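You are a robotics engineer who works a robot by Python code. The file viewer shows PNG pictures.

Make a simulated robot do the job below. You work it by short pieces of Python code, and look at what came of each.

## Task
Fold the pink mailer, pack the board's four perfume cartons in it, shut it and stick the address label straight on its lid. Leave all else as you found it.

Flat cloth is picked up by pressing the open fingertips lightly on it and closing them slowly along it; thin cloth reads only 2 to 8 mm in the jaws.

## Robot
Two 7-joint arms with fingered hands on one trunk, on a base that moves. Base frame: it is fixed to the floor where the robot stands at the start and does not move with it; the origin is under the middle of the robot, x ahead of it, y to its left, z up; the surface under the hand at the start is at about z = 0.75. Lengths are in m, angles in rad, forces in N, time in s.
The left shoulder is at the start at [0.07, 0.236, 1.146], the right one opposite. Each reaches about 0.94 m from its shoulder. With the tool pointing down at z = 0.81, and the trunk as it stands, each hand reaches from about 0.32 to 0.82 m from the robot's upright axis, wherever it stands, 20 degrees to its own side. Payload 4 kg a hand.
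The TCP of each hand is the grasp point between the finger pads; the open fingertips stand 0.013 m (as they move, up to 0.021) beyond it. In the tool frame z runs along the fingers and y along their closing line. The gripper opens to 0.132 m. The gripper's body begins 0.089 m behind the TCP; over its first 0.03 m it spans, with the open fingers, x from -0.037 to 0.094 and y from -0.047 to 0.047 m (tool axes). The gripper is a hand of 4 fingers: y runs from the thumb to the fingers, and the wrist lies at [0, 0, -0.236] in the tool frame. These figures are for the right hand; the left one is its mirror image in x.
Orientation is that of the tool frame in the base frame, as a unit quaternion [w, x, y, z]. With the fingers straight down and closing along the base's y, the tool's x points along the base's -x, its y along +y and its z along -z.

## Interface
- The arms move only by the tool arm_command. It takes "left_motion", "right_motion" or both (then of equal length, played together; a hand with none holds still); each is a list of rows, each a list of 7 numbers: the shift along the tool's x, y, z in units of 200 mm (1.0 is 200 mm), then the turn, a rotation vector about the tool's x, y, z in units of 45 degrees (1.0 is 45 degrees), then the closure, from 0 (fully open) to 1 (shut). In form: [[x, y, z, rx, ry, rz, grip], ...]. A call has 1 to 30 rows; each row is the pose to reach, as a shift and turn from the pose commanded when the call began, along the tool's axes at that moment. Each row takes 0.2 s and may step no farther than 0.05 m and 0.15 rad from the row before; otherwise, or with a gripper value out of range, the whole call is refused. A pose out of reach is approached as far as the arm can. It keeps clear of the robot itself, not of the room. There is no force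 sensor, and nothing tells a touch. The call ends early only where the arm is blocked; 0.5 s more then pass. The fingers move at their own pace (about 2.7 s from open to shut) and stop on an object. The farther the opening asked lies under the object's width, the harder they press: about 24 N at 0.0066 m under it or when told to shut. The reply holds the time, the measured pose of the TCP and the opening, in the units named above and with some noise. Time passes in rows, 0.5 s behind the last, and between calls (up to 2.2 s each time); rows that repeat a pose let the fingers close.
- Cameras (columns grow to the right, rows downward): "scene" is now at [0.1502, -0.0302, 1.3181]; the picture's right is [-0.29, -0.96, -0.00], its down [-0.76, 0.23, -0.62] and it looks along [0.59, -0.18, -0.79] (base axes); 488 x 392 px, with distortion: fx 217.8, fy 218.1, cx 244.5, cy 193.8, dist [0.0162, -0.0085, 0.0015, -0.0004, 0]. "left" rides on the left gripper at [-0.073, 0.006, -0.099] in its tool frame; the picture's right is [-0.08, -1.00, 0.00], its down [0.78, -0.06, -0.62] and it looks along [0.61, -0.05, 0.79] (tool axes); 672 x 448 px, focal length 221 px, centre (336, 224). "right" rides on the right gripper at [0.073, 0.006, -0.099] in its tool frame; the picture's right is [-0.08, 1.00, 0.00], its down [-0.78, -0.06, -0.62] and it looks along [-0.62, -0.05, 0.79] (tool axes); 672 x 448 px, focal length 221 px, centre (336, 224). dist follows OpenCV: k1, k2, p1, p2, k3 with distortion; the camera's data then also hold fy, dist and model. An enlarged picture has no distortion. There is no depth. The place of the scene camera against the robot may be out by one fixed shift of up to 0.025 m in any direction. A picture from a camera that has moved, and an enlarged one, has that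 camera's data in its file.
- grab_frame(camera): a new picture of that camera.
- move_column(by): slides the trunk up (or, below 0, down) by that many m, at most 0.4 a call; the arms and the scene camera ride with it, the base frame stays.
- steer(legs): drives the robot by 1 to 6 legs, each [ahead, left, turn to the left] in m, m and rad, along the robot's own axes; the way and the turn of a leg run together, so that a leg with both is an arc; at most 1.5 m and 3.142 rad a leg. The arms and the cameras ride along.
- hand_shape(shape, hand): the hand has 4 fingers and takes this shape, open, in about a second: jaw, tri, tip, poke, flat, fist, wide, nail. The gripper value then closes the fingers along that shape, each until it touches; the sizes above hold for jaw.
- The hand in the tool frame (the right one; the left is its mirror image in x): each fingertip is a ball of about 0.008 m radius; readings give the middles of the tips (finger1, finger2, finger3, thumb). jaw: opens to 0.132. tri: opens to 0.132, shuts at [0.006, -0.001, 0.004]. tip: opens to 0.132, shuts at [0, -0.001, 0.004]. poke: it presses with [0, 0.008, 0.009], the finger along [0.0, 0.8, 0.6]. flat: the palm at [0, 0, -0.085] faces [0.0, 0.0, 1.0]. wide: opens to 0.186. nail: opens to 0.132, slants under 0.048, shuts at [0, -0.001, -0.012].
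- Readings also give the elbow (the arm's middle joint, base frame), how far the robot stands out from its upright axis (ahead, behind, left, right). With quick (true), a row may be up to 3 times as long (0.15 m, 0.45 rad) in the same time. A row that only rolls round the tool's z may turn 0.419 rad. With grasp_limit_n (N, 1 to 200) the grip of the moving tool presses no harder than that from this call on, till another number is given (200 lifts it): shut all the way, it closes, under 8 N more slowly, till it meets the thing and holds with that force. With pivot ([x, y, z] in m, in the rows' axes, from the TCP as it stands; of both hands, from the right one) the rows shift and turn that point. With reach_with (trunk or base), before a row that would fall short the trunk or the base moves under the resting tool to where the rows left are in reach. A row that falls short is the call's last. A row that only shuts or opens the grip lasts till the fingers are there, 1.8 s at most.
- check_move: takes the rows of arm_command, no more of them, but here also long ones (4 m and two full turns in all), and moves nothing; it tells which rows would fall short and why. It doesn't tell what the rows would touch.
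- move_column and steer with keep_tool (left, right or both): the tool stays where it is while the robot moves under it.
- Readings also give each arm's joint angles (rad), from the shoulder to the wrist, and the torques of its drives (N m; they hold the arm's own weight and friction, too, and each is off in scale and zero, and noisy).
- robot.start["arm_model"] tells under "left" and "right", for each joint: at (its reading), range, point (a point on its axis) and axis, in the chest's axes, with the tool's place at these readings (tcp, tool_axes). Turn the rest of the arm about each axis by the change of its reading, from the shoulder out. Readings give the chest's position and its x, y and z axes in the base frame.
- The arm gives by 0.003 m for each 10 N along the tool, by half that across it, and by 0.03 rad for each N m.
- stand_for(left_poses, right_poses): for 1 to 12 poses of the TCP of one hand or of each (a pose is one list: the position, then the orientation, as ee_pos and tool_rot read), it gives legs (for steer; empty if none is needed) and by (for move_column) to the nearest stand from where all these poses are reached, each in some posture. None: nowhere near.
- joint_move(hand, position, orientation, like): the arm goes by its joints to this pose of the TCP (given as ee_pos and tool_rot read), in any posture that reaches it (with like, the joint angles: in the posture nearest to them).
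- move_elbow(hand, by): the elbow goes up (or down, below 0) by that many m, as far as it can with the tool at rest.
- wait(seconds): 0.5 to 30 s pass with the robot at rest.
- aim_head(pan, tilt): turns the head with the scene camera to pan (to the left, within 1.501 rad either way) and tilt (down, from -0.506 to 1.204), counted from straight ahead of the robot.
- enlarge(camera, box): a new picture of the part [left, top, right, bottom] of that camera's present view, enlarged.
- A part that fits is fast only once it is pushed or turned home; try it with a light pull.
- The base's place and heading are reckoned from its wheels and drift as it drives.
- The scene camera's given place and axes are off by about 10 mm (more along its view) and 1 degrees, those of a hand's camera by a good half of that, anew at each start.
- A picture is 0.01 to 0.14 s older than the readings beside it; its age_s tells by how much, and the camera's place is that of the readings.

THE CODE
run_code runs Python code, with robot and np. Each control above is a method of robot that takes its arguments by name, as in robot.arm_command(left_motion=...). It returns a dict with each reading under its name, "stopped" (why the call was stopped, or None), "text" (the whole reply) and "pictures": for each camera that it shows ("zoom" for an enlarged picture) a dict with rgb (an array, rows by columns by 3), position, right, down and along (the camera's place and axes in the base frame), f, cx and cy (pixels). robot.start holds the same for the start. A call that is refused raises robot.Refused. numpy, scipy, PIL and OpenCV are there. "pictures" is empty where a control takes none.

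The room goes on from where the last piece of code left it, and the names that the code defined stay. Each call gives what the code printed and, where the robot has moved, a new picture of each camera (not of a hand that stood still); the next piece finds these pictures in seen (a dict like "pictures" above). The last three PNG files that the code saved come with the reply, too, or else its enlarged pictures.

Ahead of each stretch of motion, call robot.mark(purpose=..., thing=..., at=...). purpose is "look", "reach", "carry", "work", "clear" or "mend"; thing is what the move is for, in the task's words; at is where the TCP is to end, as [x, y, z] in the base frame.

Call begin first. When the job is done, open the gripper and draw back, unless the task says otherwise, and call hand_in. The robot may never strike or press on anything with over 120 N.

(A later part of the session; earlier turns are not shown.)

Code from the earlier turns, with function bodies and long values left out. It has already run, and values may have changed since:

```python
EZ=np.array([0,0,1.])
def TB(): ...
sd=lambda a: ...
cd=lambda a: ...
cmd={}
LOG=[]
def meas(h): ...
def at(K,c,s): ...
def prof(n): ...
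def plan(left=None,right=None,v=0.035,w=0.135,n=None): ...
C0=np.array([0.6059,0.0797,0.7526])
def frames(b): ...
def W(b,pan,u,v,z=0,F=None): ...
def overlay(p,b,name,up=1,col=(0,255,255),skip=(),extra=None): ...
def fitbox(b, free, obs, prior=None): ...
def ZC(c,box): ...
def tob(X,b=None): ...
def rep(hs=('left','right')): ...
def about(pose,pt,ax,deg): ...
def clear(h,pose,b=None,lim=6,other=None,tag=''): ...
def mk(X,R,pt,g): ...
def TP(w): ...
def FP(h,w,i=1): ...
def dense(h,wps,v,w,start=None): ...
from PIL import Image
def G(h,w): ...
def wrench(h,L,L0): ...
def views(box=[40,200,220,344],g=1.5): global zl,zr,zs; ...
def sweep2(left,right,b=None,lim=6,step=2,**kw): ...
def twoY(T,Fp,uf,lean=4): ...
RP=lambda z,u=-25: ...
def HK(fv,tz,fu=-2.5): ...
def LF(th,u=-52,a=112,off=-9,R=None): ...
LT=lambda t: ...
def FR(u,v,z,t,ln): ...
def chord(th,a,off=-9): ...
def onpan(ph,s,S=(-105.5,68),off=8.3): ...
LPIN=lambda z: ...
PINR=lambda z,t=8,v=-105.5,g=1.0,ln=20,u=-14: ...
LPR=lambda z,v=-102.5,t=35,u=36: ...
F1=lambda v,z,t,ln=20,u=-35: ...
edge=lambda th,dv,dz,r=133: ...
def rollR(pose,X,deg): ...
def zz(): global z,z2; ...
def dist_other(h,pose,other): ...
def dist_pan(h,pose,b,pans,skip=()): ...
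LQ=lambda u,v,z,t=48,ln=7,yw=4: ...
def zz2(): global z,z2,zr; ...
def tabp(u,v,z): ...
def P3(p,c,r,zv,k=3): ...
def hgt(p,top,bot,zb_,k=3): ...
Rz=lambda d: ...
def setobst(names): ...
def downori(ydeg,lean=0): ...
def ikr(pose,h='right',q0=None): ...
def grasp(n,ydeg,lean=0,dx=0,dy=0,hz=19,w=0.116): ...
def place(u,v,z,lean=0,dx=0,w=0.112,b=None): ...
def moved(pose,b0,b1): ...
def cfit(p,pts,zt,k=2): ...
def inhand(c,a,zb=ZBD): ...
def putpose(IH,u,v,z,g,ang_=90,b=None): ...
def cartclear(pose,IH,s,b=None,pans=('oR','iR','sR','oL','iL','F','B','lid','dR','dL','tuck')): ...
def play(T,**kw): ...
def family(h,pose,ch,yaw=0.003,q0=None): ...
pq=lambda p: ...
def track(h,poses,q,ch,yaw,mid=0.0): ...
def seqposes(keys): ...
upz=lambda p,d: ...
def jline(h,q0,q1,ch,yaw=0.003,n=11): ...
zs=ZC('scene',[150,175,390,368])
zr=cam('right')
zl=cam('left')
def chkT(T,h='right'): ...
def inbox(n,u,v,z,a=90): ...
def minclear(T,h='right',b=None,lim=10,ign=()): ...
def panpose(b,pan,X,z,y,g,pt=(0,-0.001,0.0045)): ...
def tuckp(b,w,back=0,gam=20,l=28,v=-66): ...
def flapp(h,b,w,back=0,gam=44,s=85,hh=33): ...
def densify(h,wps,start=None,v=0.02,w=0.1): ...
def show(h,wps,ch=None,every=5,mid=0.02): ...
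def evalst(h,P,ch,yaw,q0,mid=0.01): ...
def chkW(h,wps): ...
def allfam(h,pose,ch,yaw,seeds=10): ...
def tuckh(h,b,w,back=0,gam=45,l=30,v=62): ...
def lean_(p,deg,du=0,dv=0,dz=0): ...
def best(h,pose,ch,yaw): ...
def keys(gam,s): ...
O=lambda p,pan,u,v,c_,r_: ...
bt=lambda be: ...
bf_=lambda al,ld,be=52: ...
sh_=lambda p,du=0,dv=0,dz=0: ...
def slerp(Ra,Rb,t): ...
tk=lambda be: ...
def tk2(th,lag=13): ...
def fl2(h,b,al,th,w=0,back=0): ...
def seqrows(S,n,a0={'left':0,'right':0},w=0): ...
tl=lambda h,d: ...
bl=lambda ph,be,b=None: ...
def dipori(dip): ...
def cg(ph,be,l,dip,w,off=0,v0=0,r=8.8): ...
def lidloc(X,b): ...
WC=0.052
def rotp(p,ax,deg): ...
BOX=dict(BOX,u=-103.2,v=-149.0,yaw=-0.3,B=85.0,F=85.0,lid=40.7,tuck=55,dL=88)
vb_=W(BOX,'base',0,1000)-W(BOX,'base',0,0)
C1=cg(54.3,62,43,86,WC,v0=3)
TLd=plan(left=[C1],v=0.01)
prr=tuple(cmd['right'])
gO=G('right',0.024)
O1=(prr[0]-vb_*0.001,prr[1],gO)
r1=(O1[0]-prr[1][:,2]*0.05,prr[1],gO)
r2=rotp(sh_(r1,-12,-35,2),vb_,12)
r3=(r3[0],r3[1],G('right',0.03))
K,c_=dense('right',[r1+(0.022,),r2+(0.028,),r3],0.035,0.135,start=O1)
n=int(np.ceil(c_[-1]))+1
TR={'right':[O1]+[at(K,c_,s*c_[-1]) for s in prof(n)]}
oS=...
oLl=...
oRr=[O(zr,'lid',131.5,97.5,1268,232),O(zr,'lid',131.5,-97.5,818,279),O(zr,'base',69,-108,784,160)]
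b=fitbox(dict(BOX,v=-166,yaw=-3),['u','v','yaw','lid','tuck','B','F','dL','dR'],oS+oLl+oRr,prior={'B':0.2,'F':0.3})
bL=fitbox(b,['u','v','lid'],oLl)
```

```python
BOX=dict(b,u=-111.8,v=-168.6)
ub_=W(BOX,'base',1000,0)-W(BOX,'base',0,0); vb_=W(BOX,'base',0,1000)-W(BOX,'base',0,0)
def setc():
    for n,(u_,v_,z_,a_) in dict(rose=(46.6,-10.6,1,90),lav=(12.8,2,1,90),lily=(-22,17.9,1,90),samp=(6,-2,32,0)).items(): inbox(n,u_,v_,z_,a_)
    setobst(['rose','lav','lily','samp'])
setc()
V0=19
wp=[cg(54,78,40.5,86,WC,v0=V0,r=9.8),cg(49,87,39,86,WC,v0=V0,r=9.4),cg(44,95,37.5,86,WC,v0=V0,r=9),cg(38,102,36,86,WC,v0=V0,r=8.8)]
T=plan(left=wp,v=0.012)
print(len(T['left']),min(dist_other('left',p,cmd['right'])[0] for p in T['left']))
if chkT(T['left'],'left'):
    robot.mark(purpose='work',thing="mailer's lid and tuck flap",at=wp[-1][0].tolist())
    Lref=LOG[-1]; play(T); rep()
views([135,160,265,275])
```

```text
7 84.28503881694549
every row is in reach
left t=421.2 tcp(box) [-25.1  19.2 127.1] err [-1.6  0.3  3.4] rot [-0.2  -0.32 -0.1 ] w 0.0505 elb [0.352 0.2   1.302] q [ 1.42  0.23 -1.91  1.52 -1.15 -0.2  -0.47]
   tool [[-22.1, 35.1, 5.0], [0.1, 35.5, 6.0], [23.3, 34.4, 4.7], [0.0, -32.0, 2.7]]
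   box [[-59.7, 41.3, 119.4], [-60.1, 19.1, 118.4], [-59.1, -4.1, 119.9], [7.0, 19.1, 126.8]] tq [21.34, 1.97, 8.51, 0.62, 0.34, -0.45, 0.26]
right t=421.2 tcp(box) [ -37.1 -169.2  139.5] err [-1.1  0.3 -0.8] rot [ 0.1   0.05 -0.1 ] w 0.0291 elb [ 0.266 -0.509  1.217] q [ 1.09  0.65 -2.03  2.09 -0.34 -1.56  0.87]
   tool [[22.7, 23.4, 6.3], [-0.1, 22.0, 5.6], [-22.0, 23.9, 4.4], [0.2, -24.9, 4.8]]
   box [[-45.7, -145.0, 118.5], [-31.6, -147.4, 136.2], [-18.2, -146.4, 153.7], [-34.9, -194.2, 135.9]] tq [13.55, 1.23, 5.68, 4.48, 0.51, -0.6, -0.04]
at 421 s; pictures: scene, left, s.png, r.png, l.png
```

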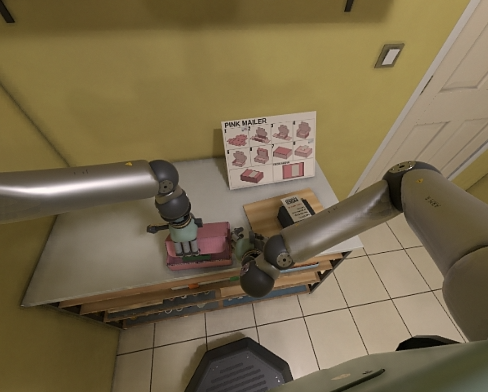

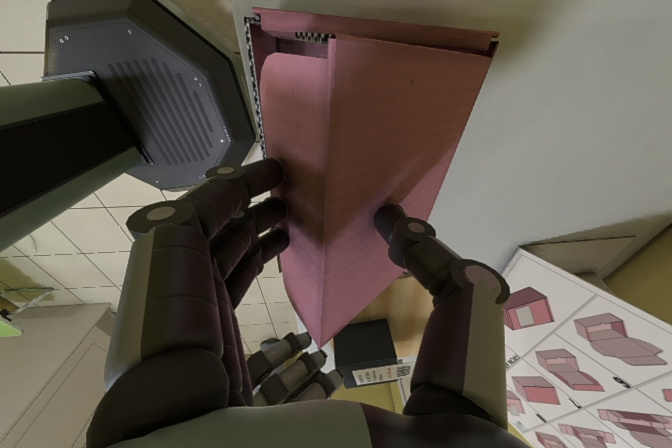

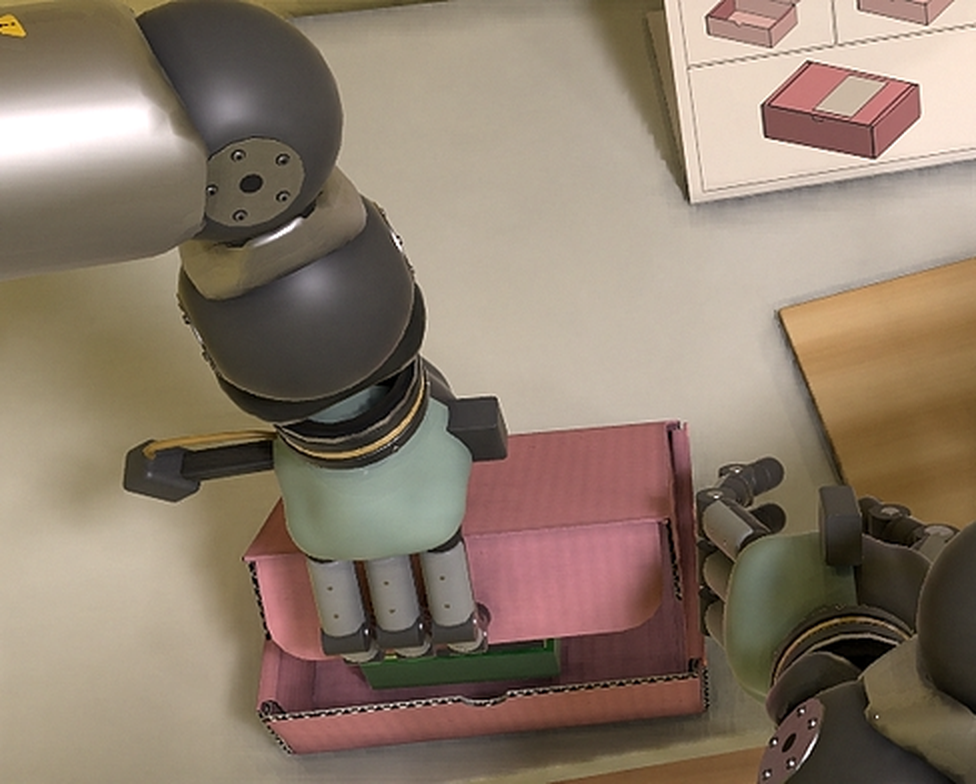

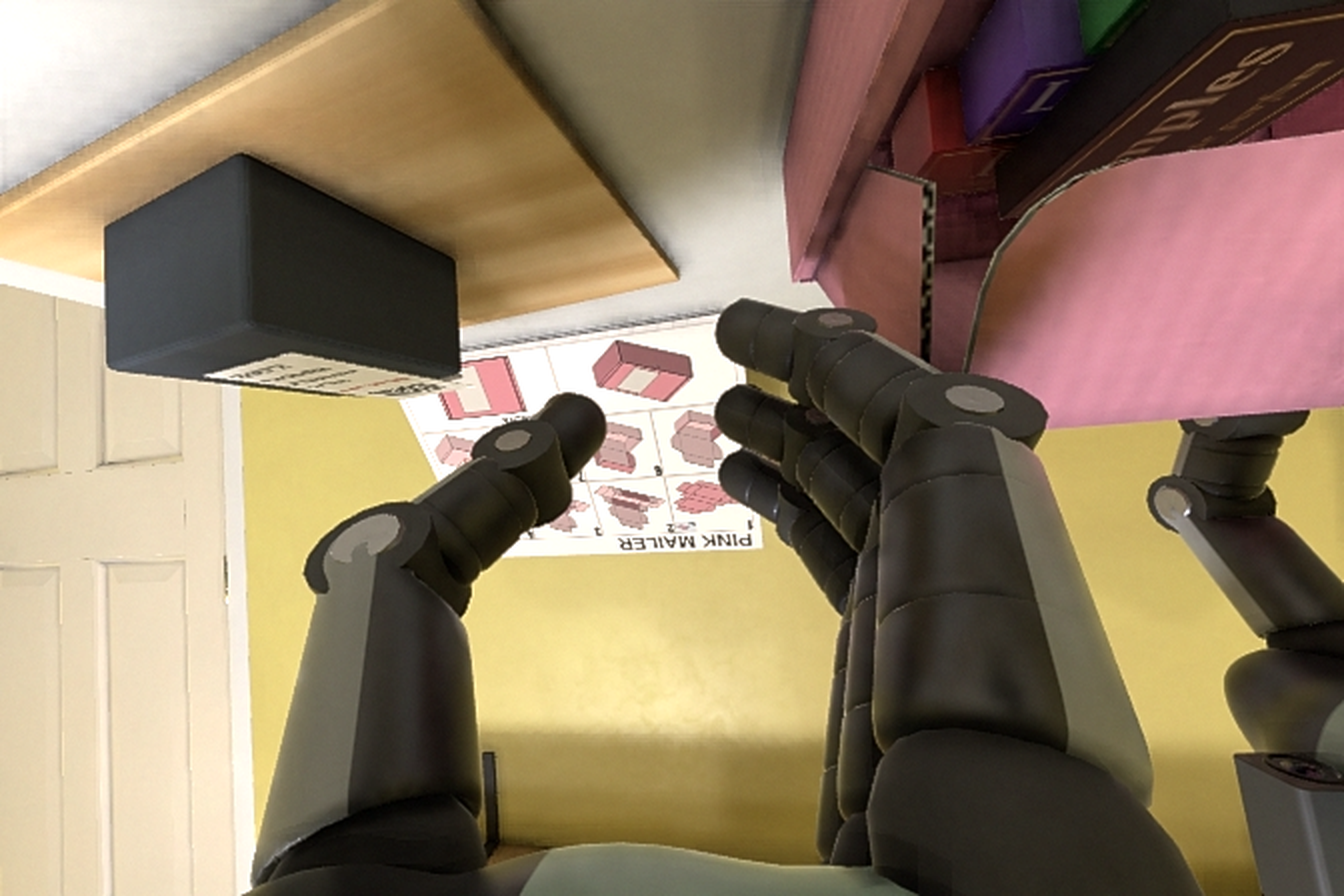

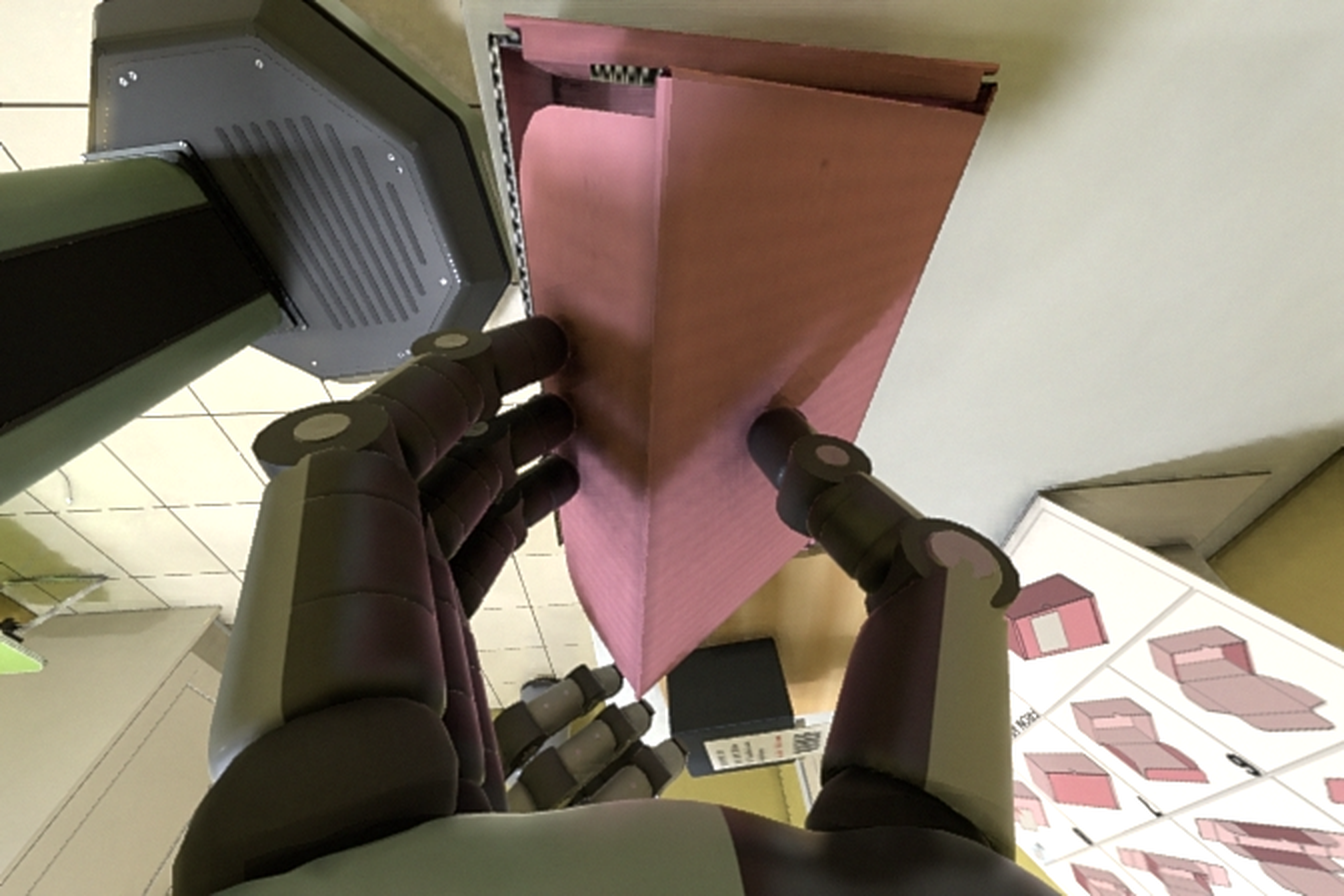

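```python
oS=[O(zs,'lid',266,-97.5,668,519),O(zs,'lid',266,97.5,243,558),O(zs,'B',131.5,-105.3,679,422),O(zs,'tuck',323,73,306,660),O(zs,'tuck',323,-73,615,632),O(zs,'F',-132,11,456,703),O(zs,'F',-132,-11,506,698),O(zs,'F',-132,105.3,265,718),O(zs,'base',-69,108,290,755),O(zs,'base',-69,-108,707,712),O(zs,'dR',240,-151.5,678,600)]
oLl=[O(zl,'lid',266,97.5,669,69),O(zl,'lid',266,-97.5,639,700),O(zl,'lid',131.5,97.5,986,110),O(zl,'B',131.5,105.3,997,85),O(zl,'dL',240,151.5,591,73),O(zl,'F',-132,105.3,490,35)]
oRr=[O(zr,'tuck',323,-73,1082,176),O(zr,'dR',240,-151.5,930,183),O(zr,'base',69,-108,784,160),O(zr,'tuck',305,-92.5,993,262)]
b=fitbox(bl(38,100),['u','v','yaw','lid','tuck','B','F','dL','dR'],oS+oLl+oRr,prior={'B':0.2,'F':0.3})
print('phi',180-b['B']-b['lid'])
p,R=meas('left'); print([np.round((np.linalg.inv(frames(b)['tuck'])@np.r_[(x-C0)@TB()*1000,1])[:3]-[266,0,0],1) for x in [p+R@FP('left',WC,i) for i in range(3)]], np.round(lidloc(p+R@TP(0.048),b),1))
for ph in (30,25,21): print(ph,np.round(tob(W(bl(ph,b['tuck'],b),'tuck',324,0,-2),b),1))
print(np.round(tob(W(b,'F',-132,50,0),b),1))
```

```text
{'u': -112.5, 'v': -169.6, 'yaw': -3.8, 'lid': 55.9, 'tuck': 102.5, 'B': 84.8, 'F': 84.9, 'dL': 88.6, 'dR': 86.9} res [0.4 1.2 0.8 9.9 9.2 3.2 2.  0.4 1.7 0.8 1.7 0.8 3.  3.7 1.7 1.8 3.2 9.1
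 0.4 3.  7.5]
phi 39.300000000000004
[array([ 37.2,  43. , -14.2]), array([ 37.1,  20. , -14.2]), array([ 37. ,  -2.9, -14.2])] [91.  20.2 -9.3]
30 [-60.4   0.   73.7]
25 [-61.   -0.   61.9]
21 [-60.7   0.   52.5]
[-73.8  50.   62. ]
at 421 s; pictures: none, as the robot has not moved
```

```python
BOX=dict(b); setc()
hp=W(BOX,'B',131.5,0,-1); P0_=tuple(cmd['left'])
sw=lambda d:about(P0_,hp,vb_,-d)
clear('left',sw(19.5),bl(19.8,101),10)
T=plan(left=[sw(x) for x in (5,10,15,19.5)],v=0.011)
if chkT(T['left'],'left'):
    robot.mark(purpose='work',thing="mailer's lid and tuck flap",at=sw(19.5)[0].tolist())
    play(T); rep()
views([135,160,265,275])
```

```text
[-38, 20, 88] f1d-F:1 f2d-F:1 f3d-F:4 thT-lid:-2 f1T-tuck:1 f2T-tuck:1 f3T-tuck:1
every row is in reach
left t=422.7 tcp(box) [-40.6  18.7  94.9] err [-2.5 -1.   7.4] rot [ 0.23  0.15 -0.18] w 0.0555 elb [0.342 0.227 1.276] q [ 1.35  0.3  -2.05  1.76 -0.92 -0.69 -0.4 ]
   tool [[-22.1, 35.1, 5.0], [0.1, 35.5, 6.0], [22.9, 34.6, 2.9], [-0.4, -38.0, 2.1]]
   box [[-70.8, 40.9, 76.5], [-70.8, 18.7, 75.3], [-71.2, -4.1, 78.4], [-4.8, 19.1, 108.0]] tq [15.95, 0.61, 6.17, 0.74, 0.51, 0.32, 0.26]
right t=422.7 tcp(box) [ -34.9 -167.6  140. ] err [-0.1  1.  -0.3] rot [ 0.1   0.05 -0.1 ] w 0.0291 elb [ 0.262 -0.507  1.214] q [ 1.09  0.65 -2.02  2.1  -0.34 -1.56  0.86]
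   tool [[22.7, 23.4, 6.3], [-0.1, 22.0, 5.6], [-22.0, 23.9, 4.4], [0.2, -24.9, 4.8]]
   box [[-43.6, -143.4, 119.0], [-29.4, -145.8, 136.7], [-16.1, -144.8, 154.2], [-32.6, -192.6, 136.4]] tq [13.06, 1.73, 6.13, 4.21, 0.53, -0.54, -0.08]
at 423 s; pictures: scene, left, s.png, r.png, l.png
```

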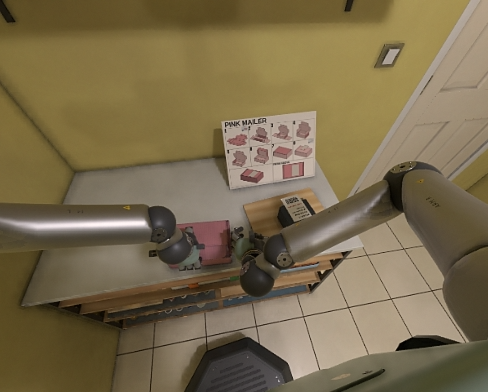

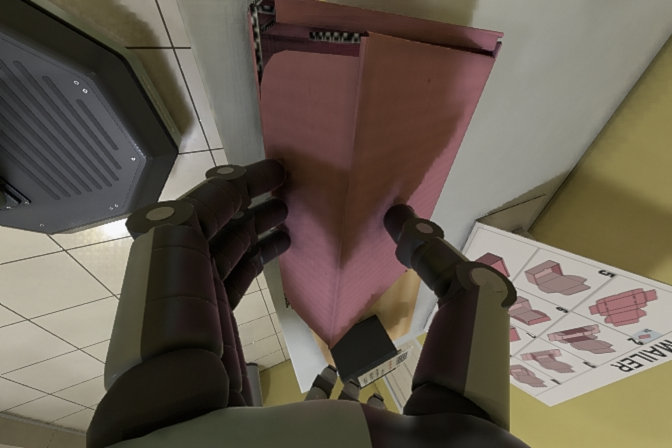

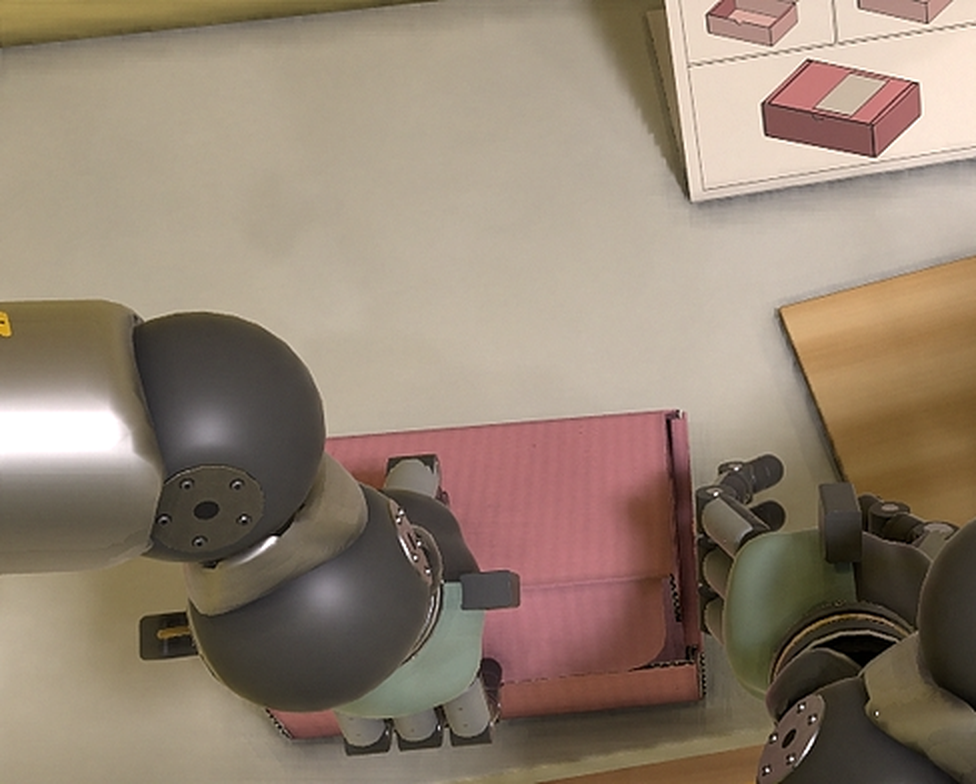

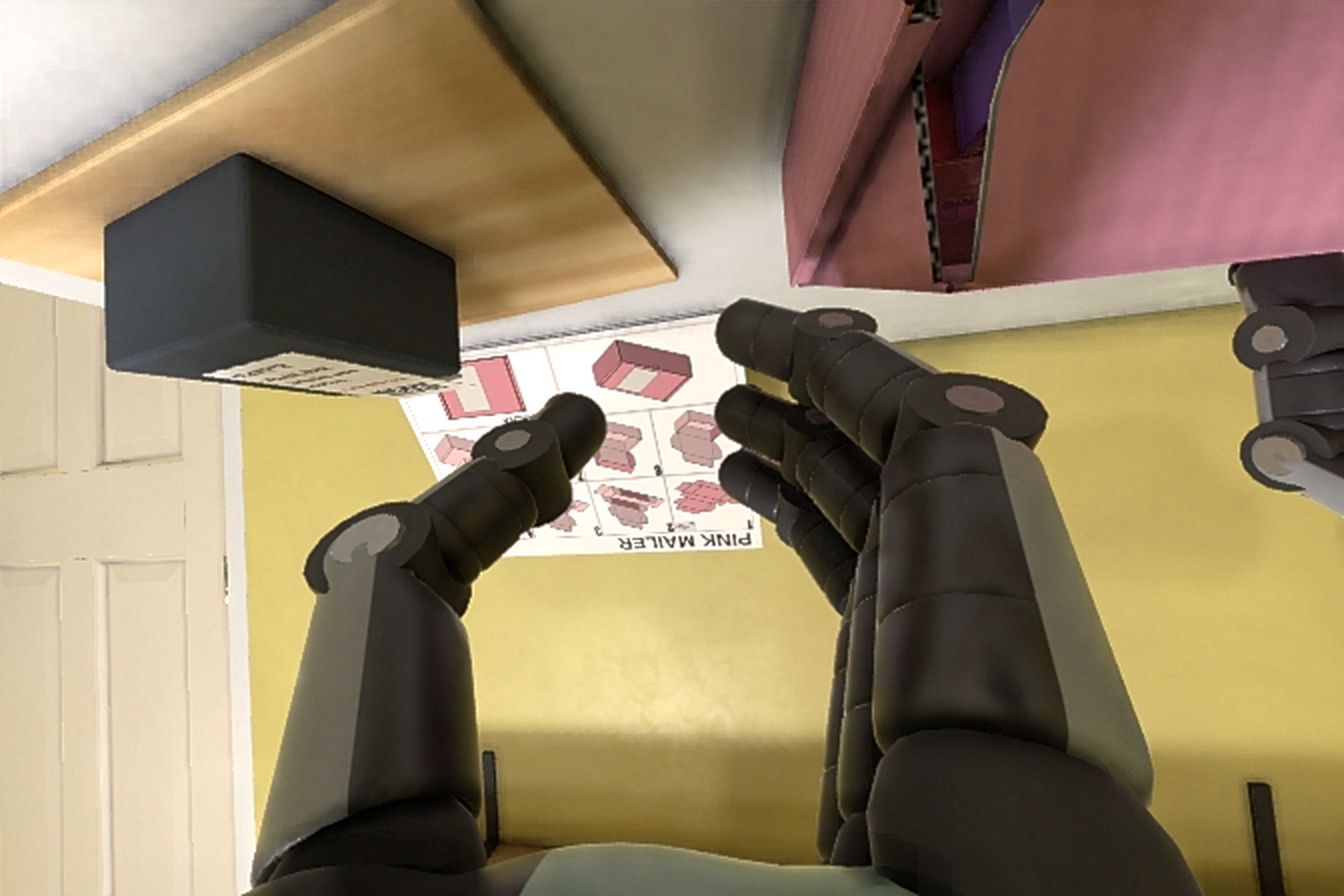

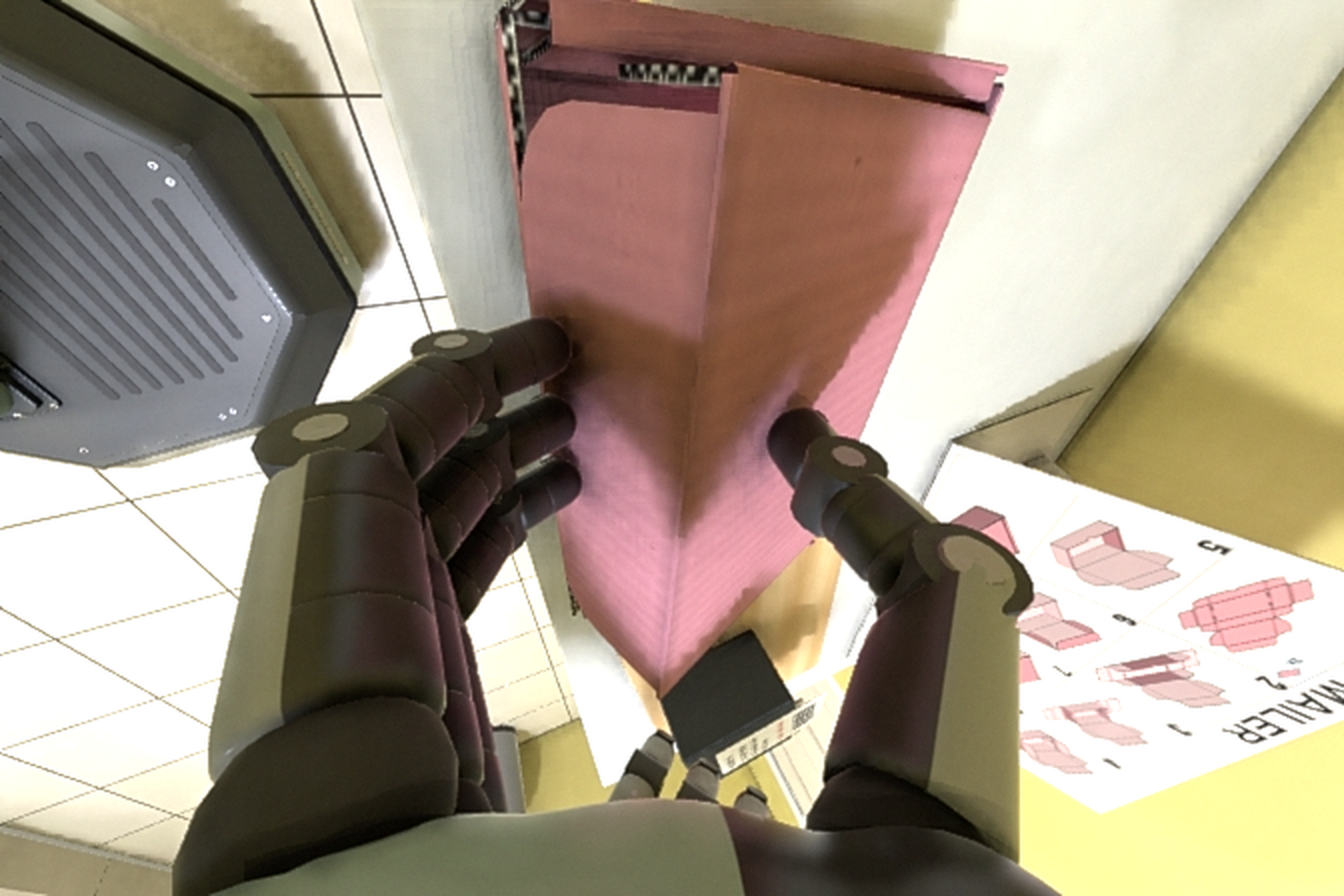

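```python
def zsave(c,box,name,g=1.5):
    z=ZC(c,box); Image.fromarray(np.clip(z['rgb']*g,0,255).astype(np.uint8)).resize((z['rgb'].shape[1]*2,z['rgb'].shape[0]*2),Image.LANCZOS).save(name); return z
za=zsave('left',[215,0,395,120],'a.png',1.6); zb=zsave('scene',[196,228,240,263],'b.png')
oS=[O(zs,'lid',266,-97.5,672,574),O(zs,'B',131.5,-105.3,677,412),O(zs,'F',-132,-105.3,697,660),O(zs,'base',-69,108,291,741),O(zs,'base',-69,-108,705,700),O(zs,'dR',240,-151.5,679,621)]
oLl=[O(zl,'lid',266,97.5,736,65),O(zl,'lid',266,-97.5,661,695),O(zl,'lid',131.5,97.5,991,114),O(zl,'B',131.5,105.3,1002,87),O(zl,'dL',240,151.5,619,72),O(zl,'F',-132,105.3,502,10),O(zl,'tuck',305,92.5,573,101)]
oRr=[O(zr,'lid',266,-97.5,947,291),O(zr,'dR',240,-151.5,918,68),O(zr,'base',69,-108,783,166),O(zr,'tuck',305,-92.5,998,95)]
b=fitbox(bl(24,88),['u','v','yaw','lid','tuck','B','F','dL','dR'],oS+oLl+oRr,prior={'B':0.2,'F':0.3})
print('phi',180-b['B']-b['lid'],np.round(tob(W(b,'tuck',324,0,-1),b),1),np.round(tob(W(b,'F',-132,50,-1),b),1))
print(wrench('left',LOG[-1],LOG[-2]))
```

```text
{'u': -106.5, 'v': -167.5, 'yaw': -3.4, 'lid': 70.5, 'tuck': 90.7, 'B': 85.7, 'F': 85.3, 'dL': 87.8, 'dR': 86.9} res [2.4 1.8 2.3 1.2 2.3 1.9 3.8 2.7 2.4 3.3 0.8 2.4 2.2 4.5 3.6 4.1 2. ]
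phi 23.799999999999997 [-72.3   0.   62.5] [-74.4  50.   62. ]
(array([ 0.3,  4.5, 12. ]), array([-0.68,  0.47, -0.3 ]), array([-0.8,  2.6, 11.3]), array([-0.76, -0.5 ,  0.07,  0.2 , -0.08, -0.29, -0.  ]))
at 423 s; pictures: a.png, b.png
```

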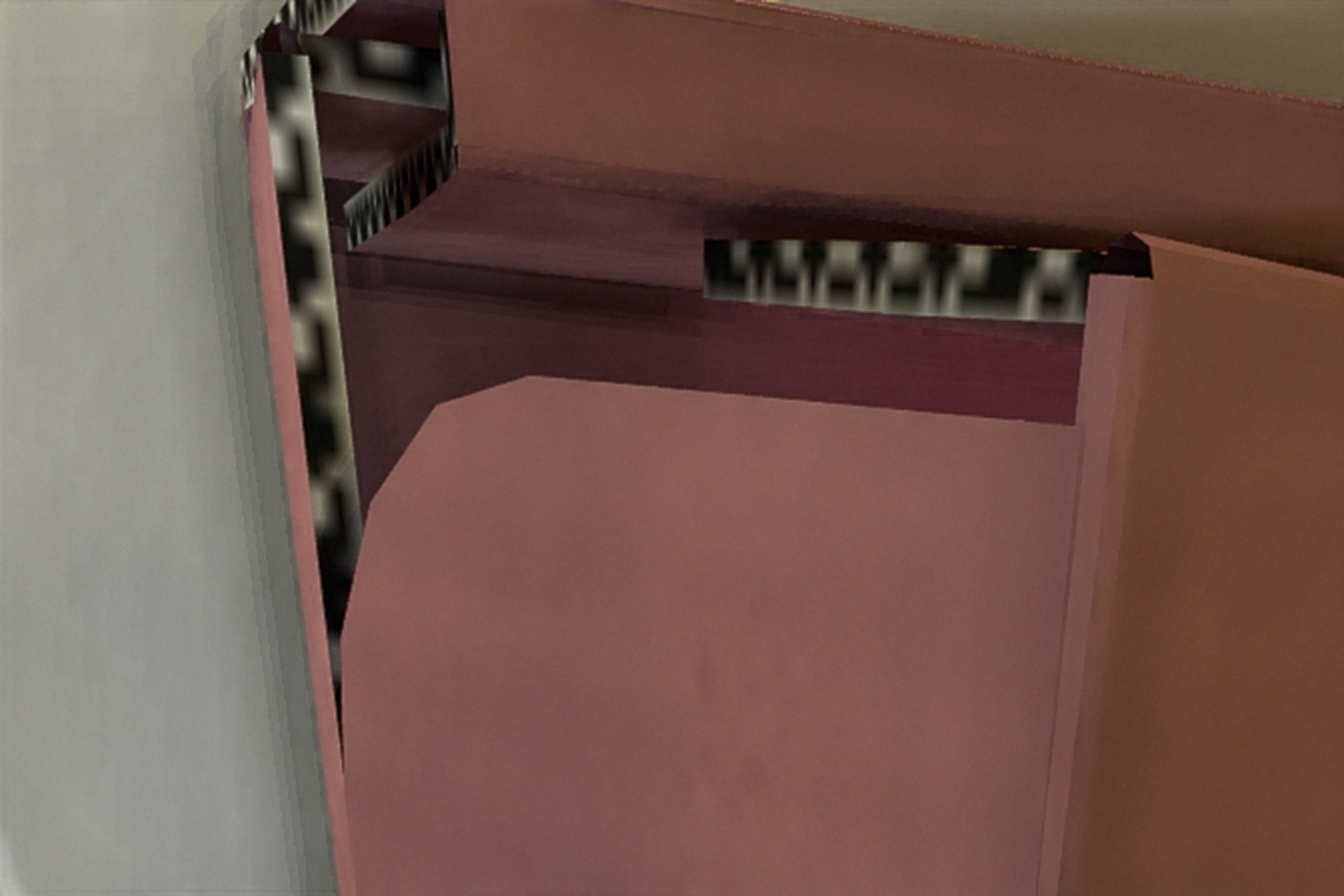

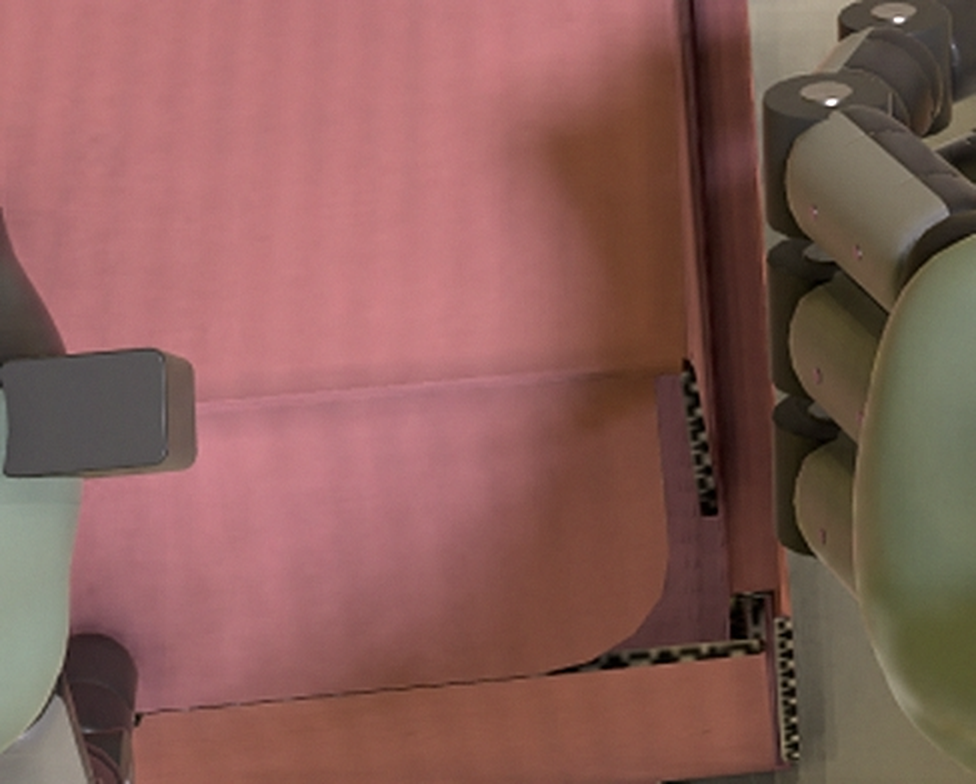

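```python
BOX=dict(b); setc()
ub_=W(BOX,'base',1000,0)-W(BOX,'base',0,0); vb_=W(BOX,'base',0,1000)-W(BOX,'base',0,0)
p,R,_=cmd['left']; th0=p+R@TP(WC)
nl=ub_*sd(24)+EZ*cd(24)
W2=0.041
Q1=(p+nl*0.004,R,cmd['left'][2])
Q2=mk(th0+nl*0.008,R,TP(W2),G('left',W2))
clear('left',Q2,bl(24.5,102),10)
Qm=((Q1[0]+Q2[0])/2,R,G('left',0.045))
robot.mark(purpose='mend',thing="mailer's tuck flap",at=Q2[0].tolist())
play({'left':[Q1,Qm,Q2]}); rep()
views([135,160,265,275])
```

```text
[-36, 18, 97] thT-lid:-3 f1T-tuck:-6 f2T-tuck:-6 f3T-tuck:-6
left t=423.7 tcp(box) [-36.2  16.6  97.1] err [-0.8 -1.1  0.1] rot [ 0.08 -0.01 -0.21] w 0.051 elb [0.343 0.227 1.278] q [ 1.36  0.3  -2.04  1.75 -0.92 -0.68 -0.4 ]
   tool [[-23.1, 34.1, 4.8], [0.5, 34.1, 5.1], [23.4, 34.3, 4.7], [-0.2, -34.8, 3.3]]
   box [[-65.4, 39.9, 79.1], [-65.5, 16.3, 78.8], [-66.0, -6.6, 79.1], [-3.0, 16.5, 108.0]] tq [21.73, 0.56, 9.7, 2.14, 0.37, -0.68, 0.26]
right t=423.7 tcp(box) [ -41.5 -170.9  139.7] err [ 0.2 -0.2 -0.6] rot [ 0.1   0.05 -0.1 ] w 0.0291 elb [ 0.262 -0.509  1.216] q [ 1.09  0.66 -2.02  2.1  -0.34 -1.57  0.86]
   tool [[22.7, 23.4, 6.3], [-0.1, 22.0, 5.6], [-22.0, 23.9, 4.4], [0.2, -24.9, 4.8]]
   box [[-50.1, -146.7, 118.7], [-35.9, -149.1, 136.4], [-22.6, -148.2, 153.9], [-39.4, -195.9, 136.1]] tq [14.09, 1.23, 5.37, 4.73, 0.49, -0.68, 0.01]
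at 424 s; pictures: scene, left, s.png, r.png, l.png
```

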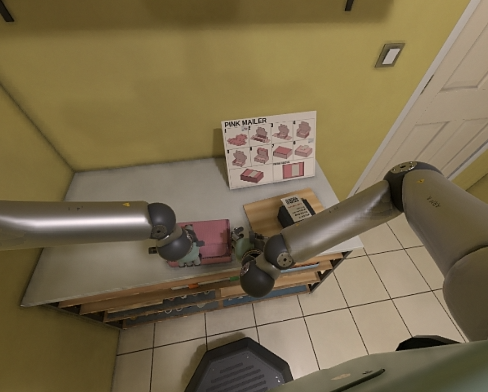

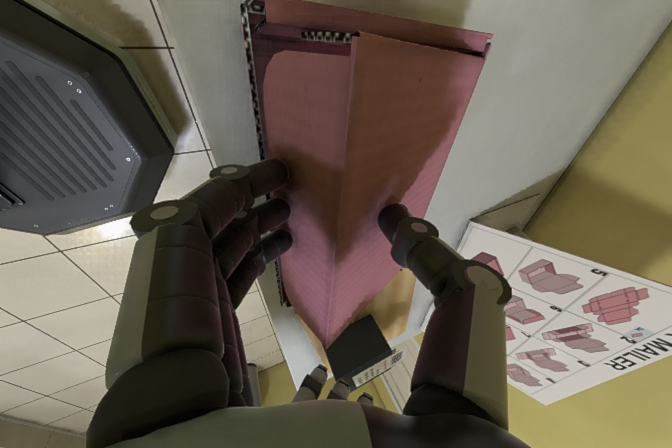

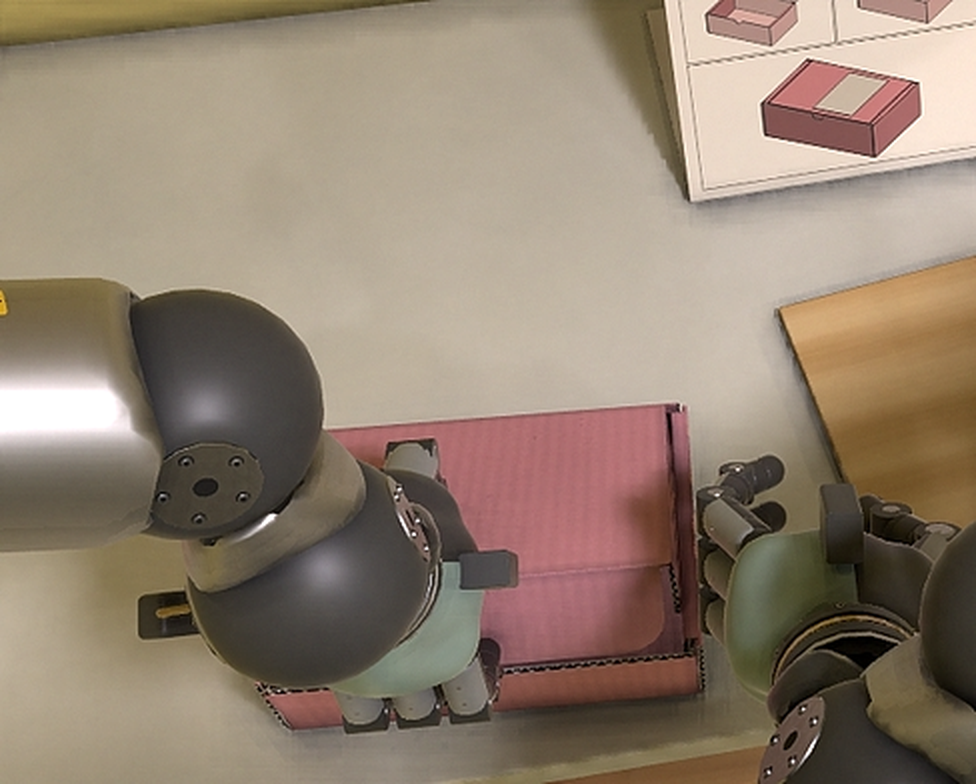

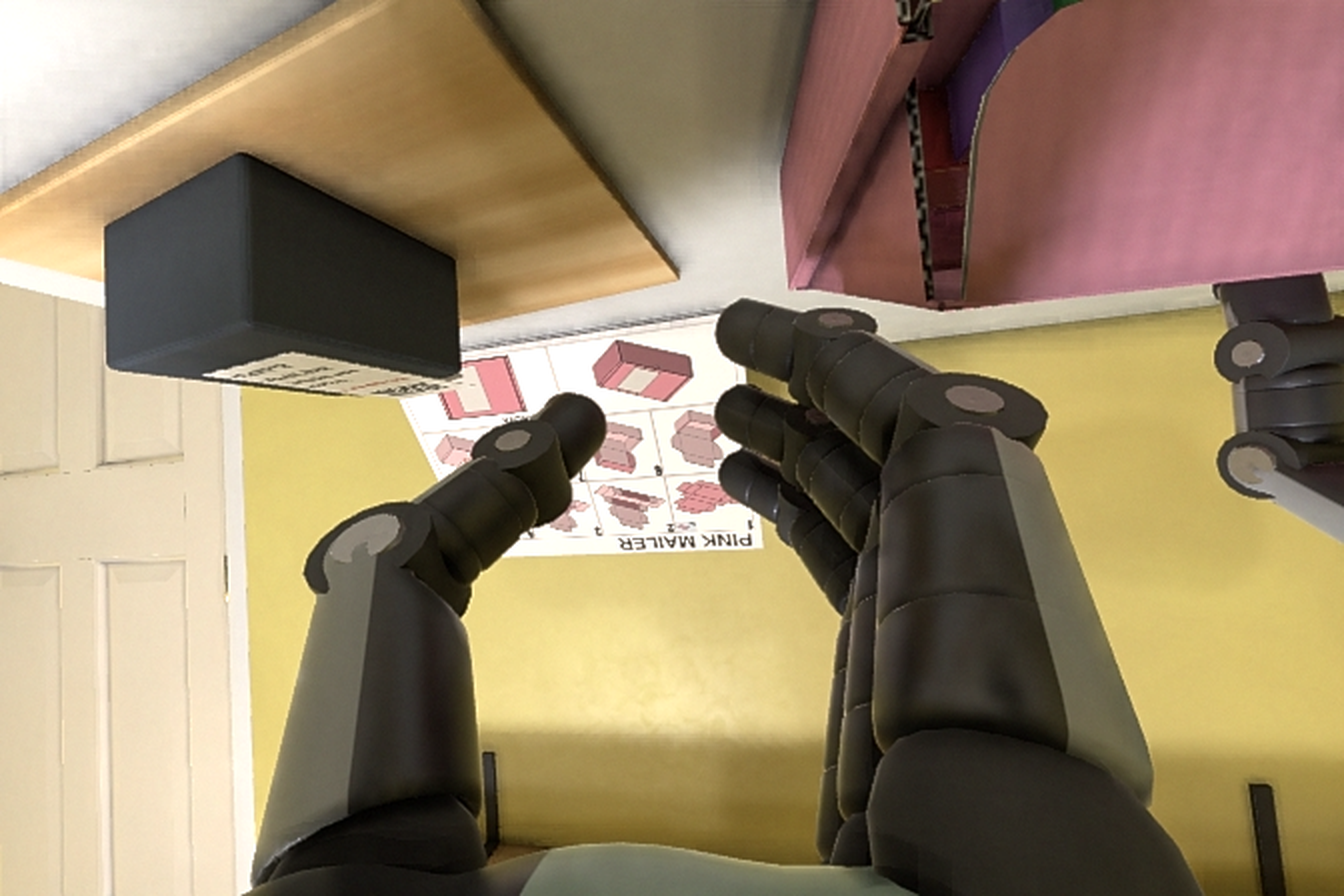

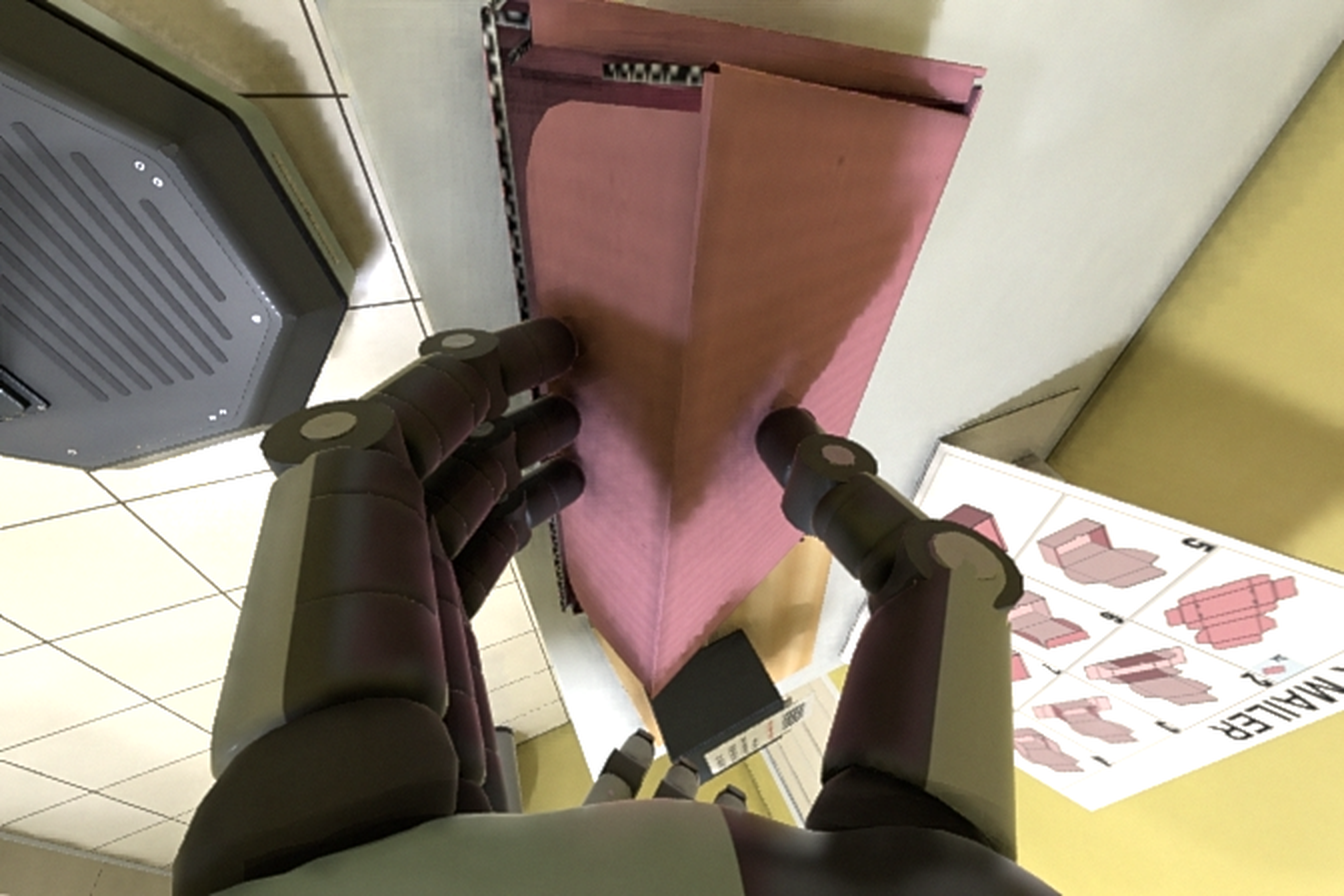

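```python
oS=[O(zs,'lid',266,-97.5,671,563),O(zs,'B',131.5,-105.3,678,405),O(zs,'F',-132,-105.3,696,653),O(zs,'base',-69,108,290,730),O(zs,'base',-69,-108,704,692),O(zs,'dR',240,-151.5,679,612)]
oLl=[O(zl,'lid',266,97.5,719,63),O(zl,'lid',266,-97.5,652,696),O(zl,'lid',131.5,97.5,969,116),O(zl,'B',131.5,105.3,981,90),O(zl,'dL',240,151.5,603,72),O(zl,'F',-132,105.3,486,10),O(zl,'tuck',305,92.5,570,101)]
oRr=[O(zr,'lid',266,-97.5,940,308),O(zr,'dR',240,-151.5,911,84),O(zr,'base',69,-108,780,173),O(zr,'tuck',305,-92.5,984,97),O(zr,'tuck',323,-73,1062,9)]
b=fitbox(bl(25,95),['u','v','yaw','lid','tuck','B','F','dL','dR'],oS+oLl+oRr,prior={'B':0.2,'F':0.3})
print('phi',180-b['B']-b['lid'],np.round(tob(W(b,'tuck',324,0,-1),b),1),np.round(tob(W(b,'F',-132,50,-1),b),1))
print([ (L['time'],L['left_grip_width']) for L in LOG[-4:]])
p,R=meas('left'); print([np.round((np.linalg.inv(frames(b)['tuck'])@np.r_[(x-C0)@TB()*1000,1])[:3]-[266,0,0],1) for x in [p+R@FP('left',WC,i) for i in range(3)]], np.round(lidloc(p+R@TP(0.051),b),1))
```

```text
{'u': -100.8, 'v': -169.1, 'yaw': -4.1, 'lid': 69.9, 'tuck': 95.7, 'B': 85.6, 'F': 85.7, 'dL': 88.2, 'dR': 86.9} res [ 1.7  0.9  2.1  0.7  1.7  1.6  3.5  0.8  1.4  2.   1.1  0.5  2.2  3.6
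  1.6  3.8 13.  12.3]
phi 24.5 [-67.5  -0.   62.5] [-73.9  50.   62. ]
[(419.3, 0.0516), (421.2, 0.0505), (422.7, 0.0555), (423.7, 0.051)]
[array([ 43.7,  40.2, -10.2]), array([ 43.7,  17.2, -10.1]), array([43.6, -5.8, -9.9])] [93.6 17.5 -8.8]
at 424 s; pictures: none, as the robot has not moved
```

```python
BOX=dict(b); setc()
ub_=W(BOX,'base',1000,0)-W(BOX,'base',0,0); vb_=W(BOX,'base',0,1000)-W(BOX,'base',0,0)
Q3=sh_(cmd['left'],1.0,0,-5); Q4=sh_(cmd['left'],1.0,0,-9.5)
robot.mark(purpose='work',thing="mailer's lid and tuck flap",at=Q4[0].tolist())
play({'left':[Q3,Q4]}); rep(); print(wrench('left',LOG[-1],LOG[-2])[2])
views([135,160,265,275])
```

```text
left t=424.7 tcp(box) [-42.2  17.2  88.4] err [-1.7 -1.1  0.9] rot [ 0.18 -0.26 -0.28] w 0.0497 elb [0.341 0.222 1.273] q [ 1.34  0.29 -2.05  1.72 -0.89 -0.69 -0.42]
   tool [[-23.2, 33.0, 4.8], [-0.5, 32.9, 4.7], [22.7, 32.8, 5.0], [-0.2, -32.9, 3.1]]
   box [[-70.6, 40.4, 70.8], [-70.5, 17.7, 70.8], [-70.1, -5.5, 70.5], [-10.9, 17.5, 98.8]] tq [20.74, 1.49, 8.86, 1.7, 0.48, -0.42, 0.19]
right t=424.7 tcp(box) [ -45.2 -169.7  139.7] err [ 0.3  0.3 -0.6] rot [ 0.1   0.05 -0.1 ] w 0.0291 elb [ 0.265 -0.51   1.215] q [ 1.09  0.65 -2.02  2.1  -0.34 -1.56  0.86]
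   tool [[22.7, 23.4, 6.3], [-0.1, 22.0, 5.6], [-22.0, 23.9, 4.4], [0.2, -24.9, 4.8]]
   box [[-54.0, -145.6, 118.7], [-39.9, -147.9, 136.4], [-26.5, -146.8, 153.9], [-42.8, -194.7, 136.1]] tq [13.39, 1.66, 5.61, 4.36, 0.52, -0.61, -0.04]
[-1.1  0.3  3.9]
at 425 s; pictures: scene, left, s.png, r.png, l.png
```

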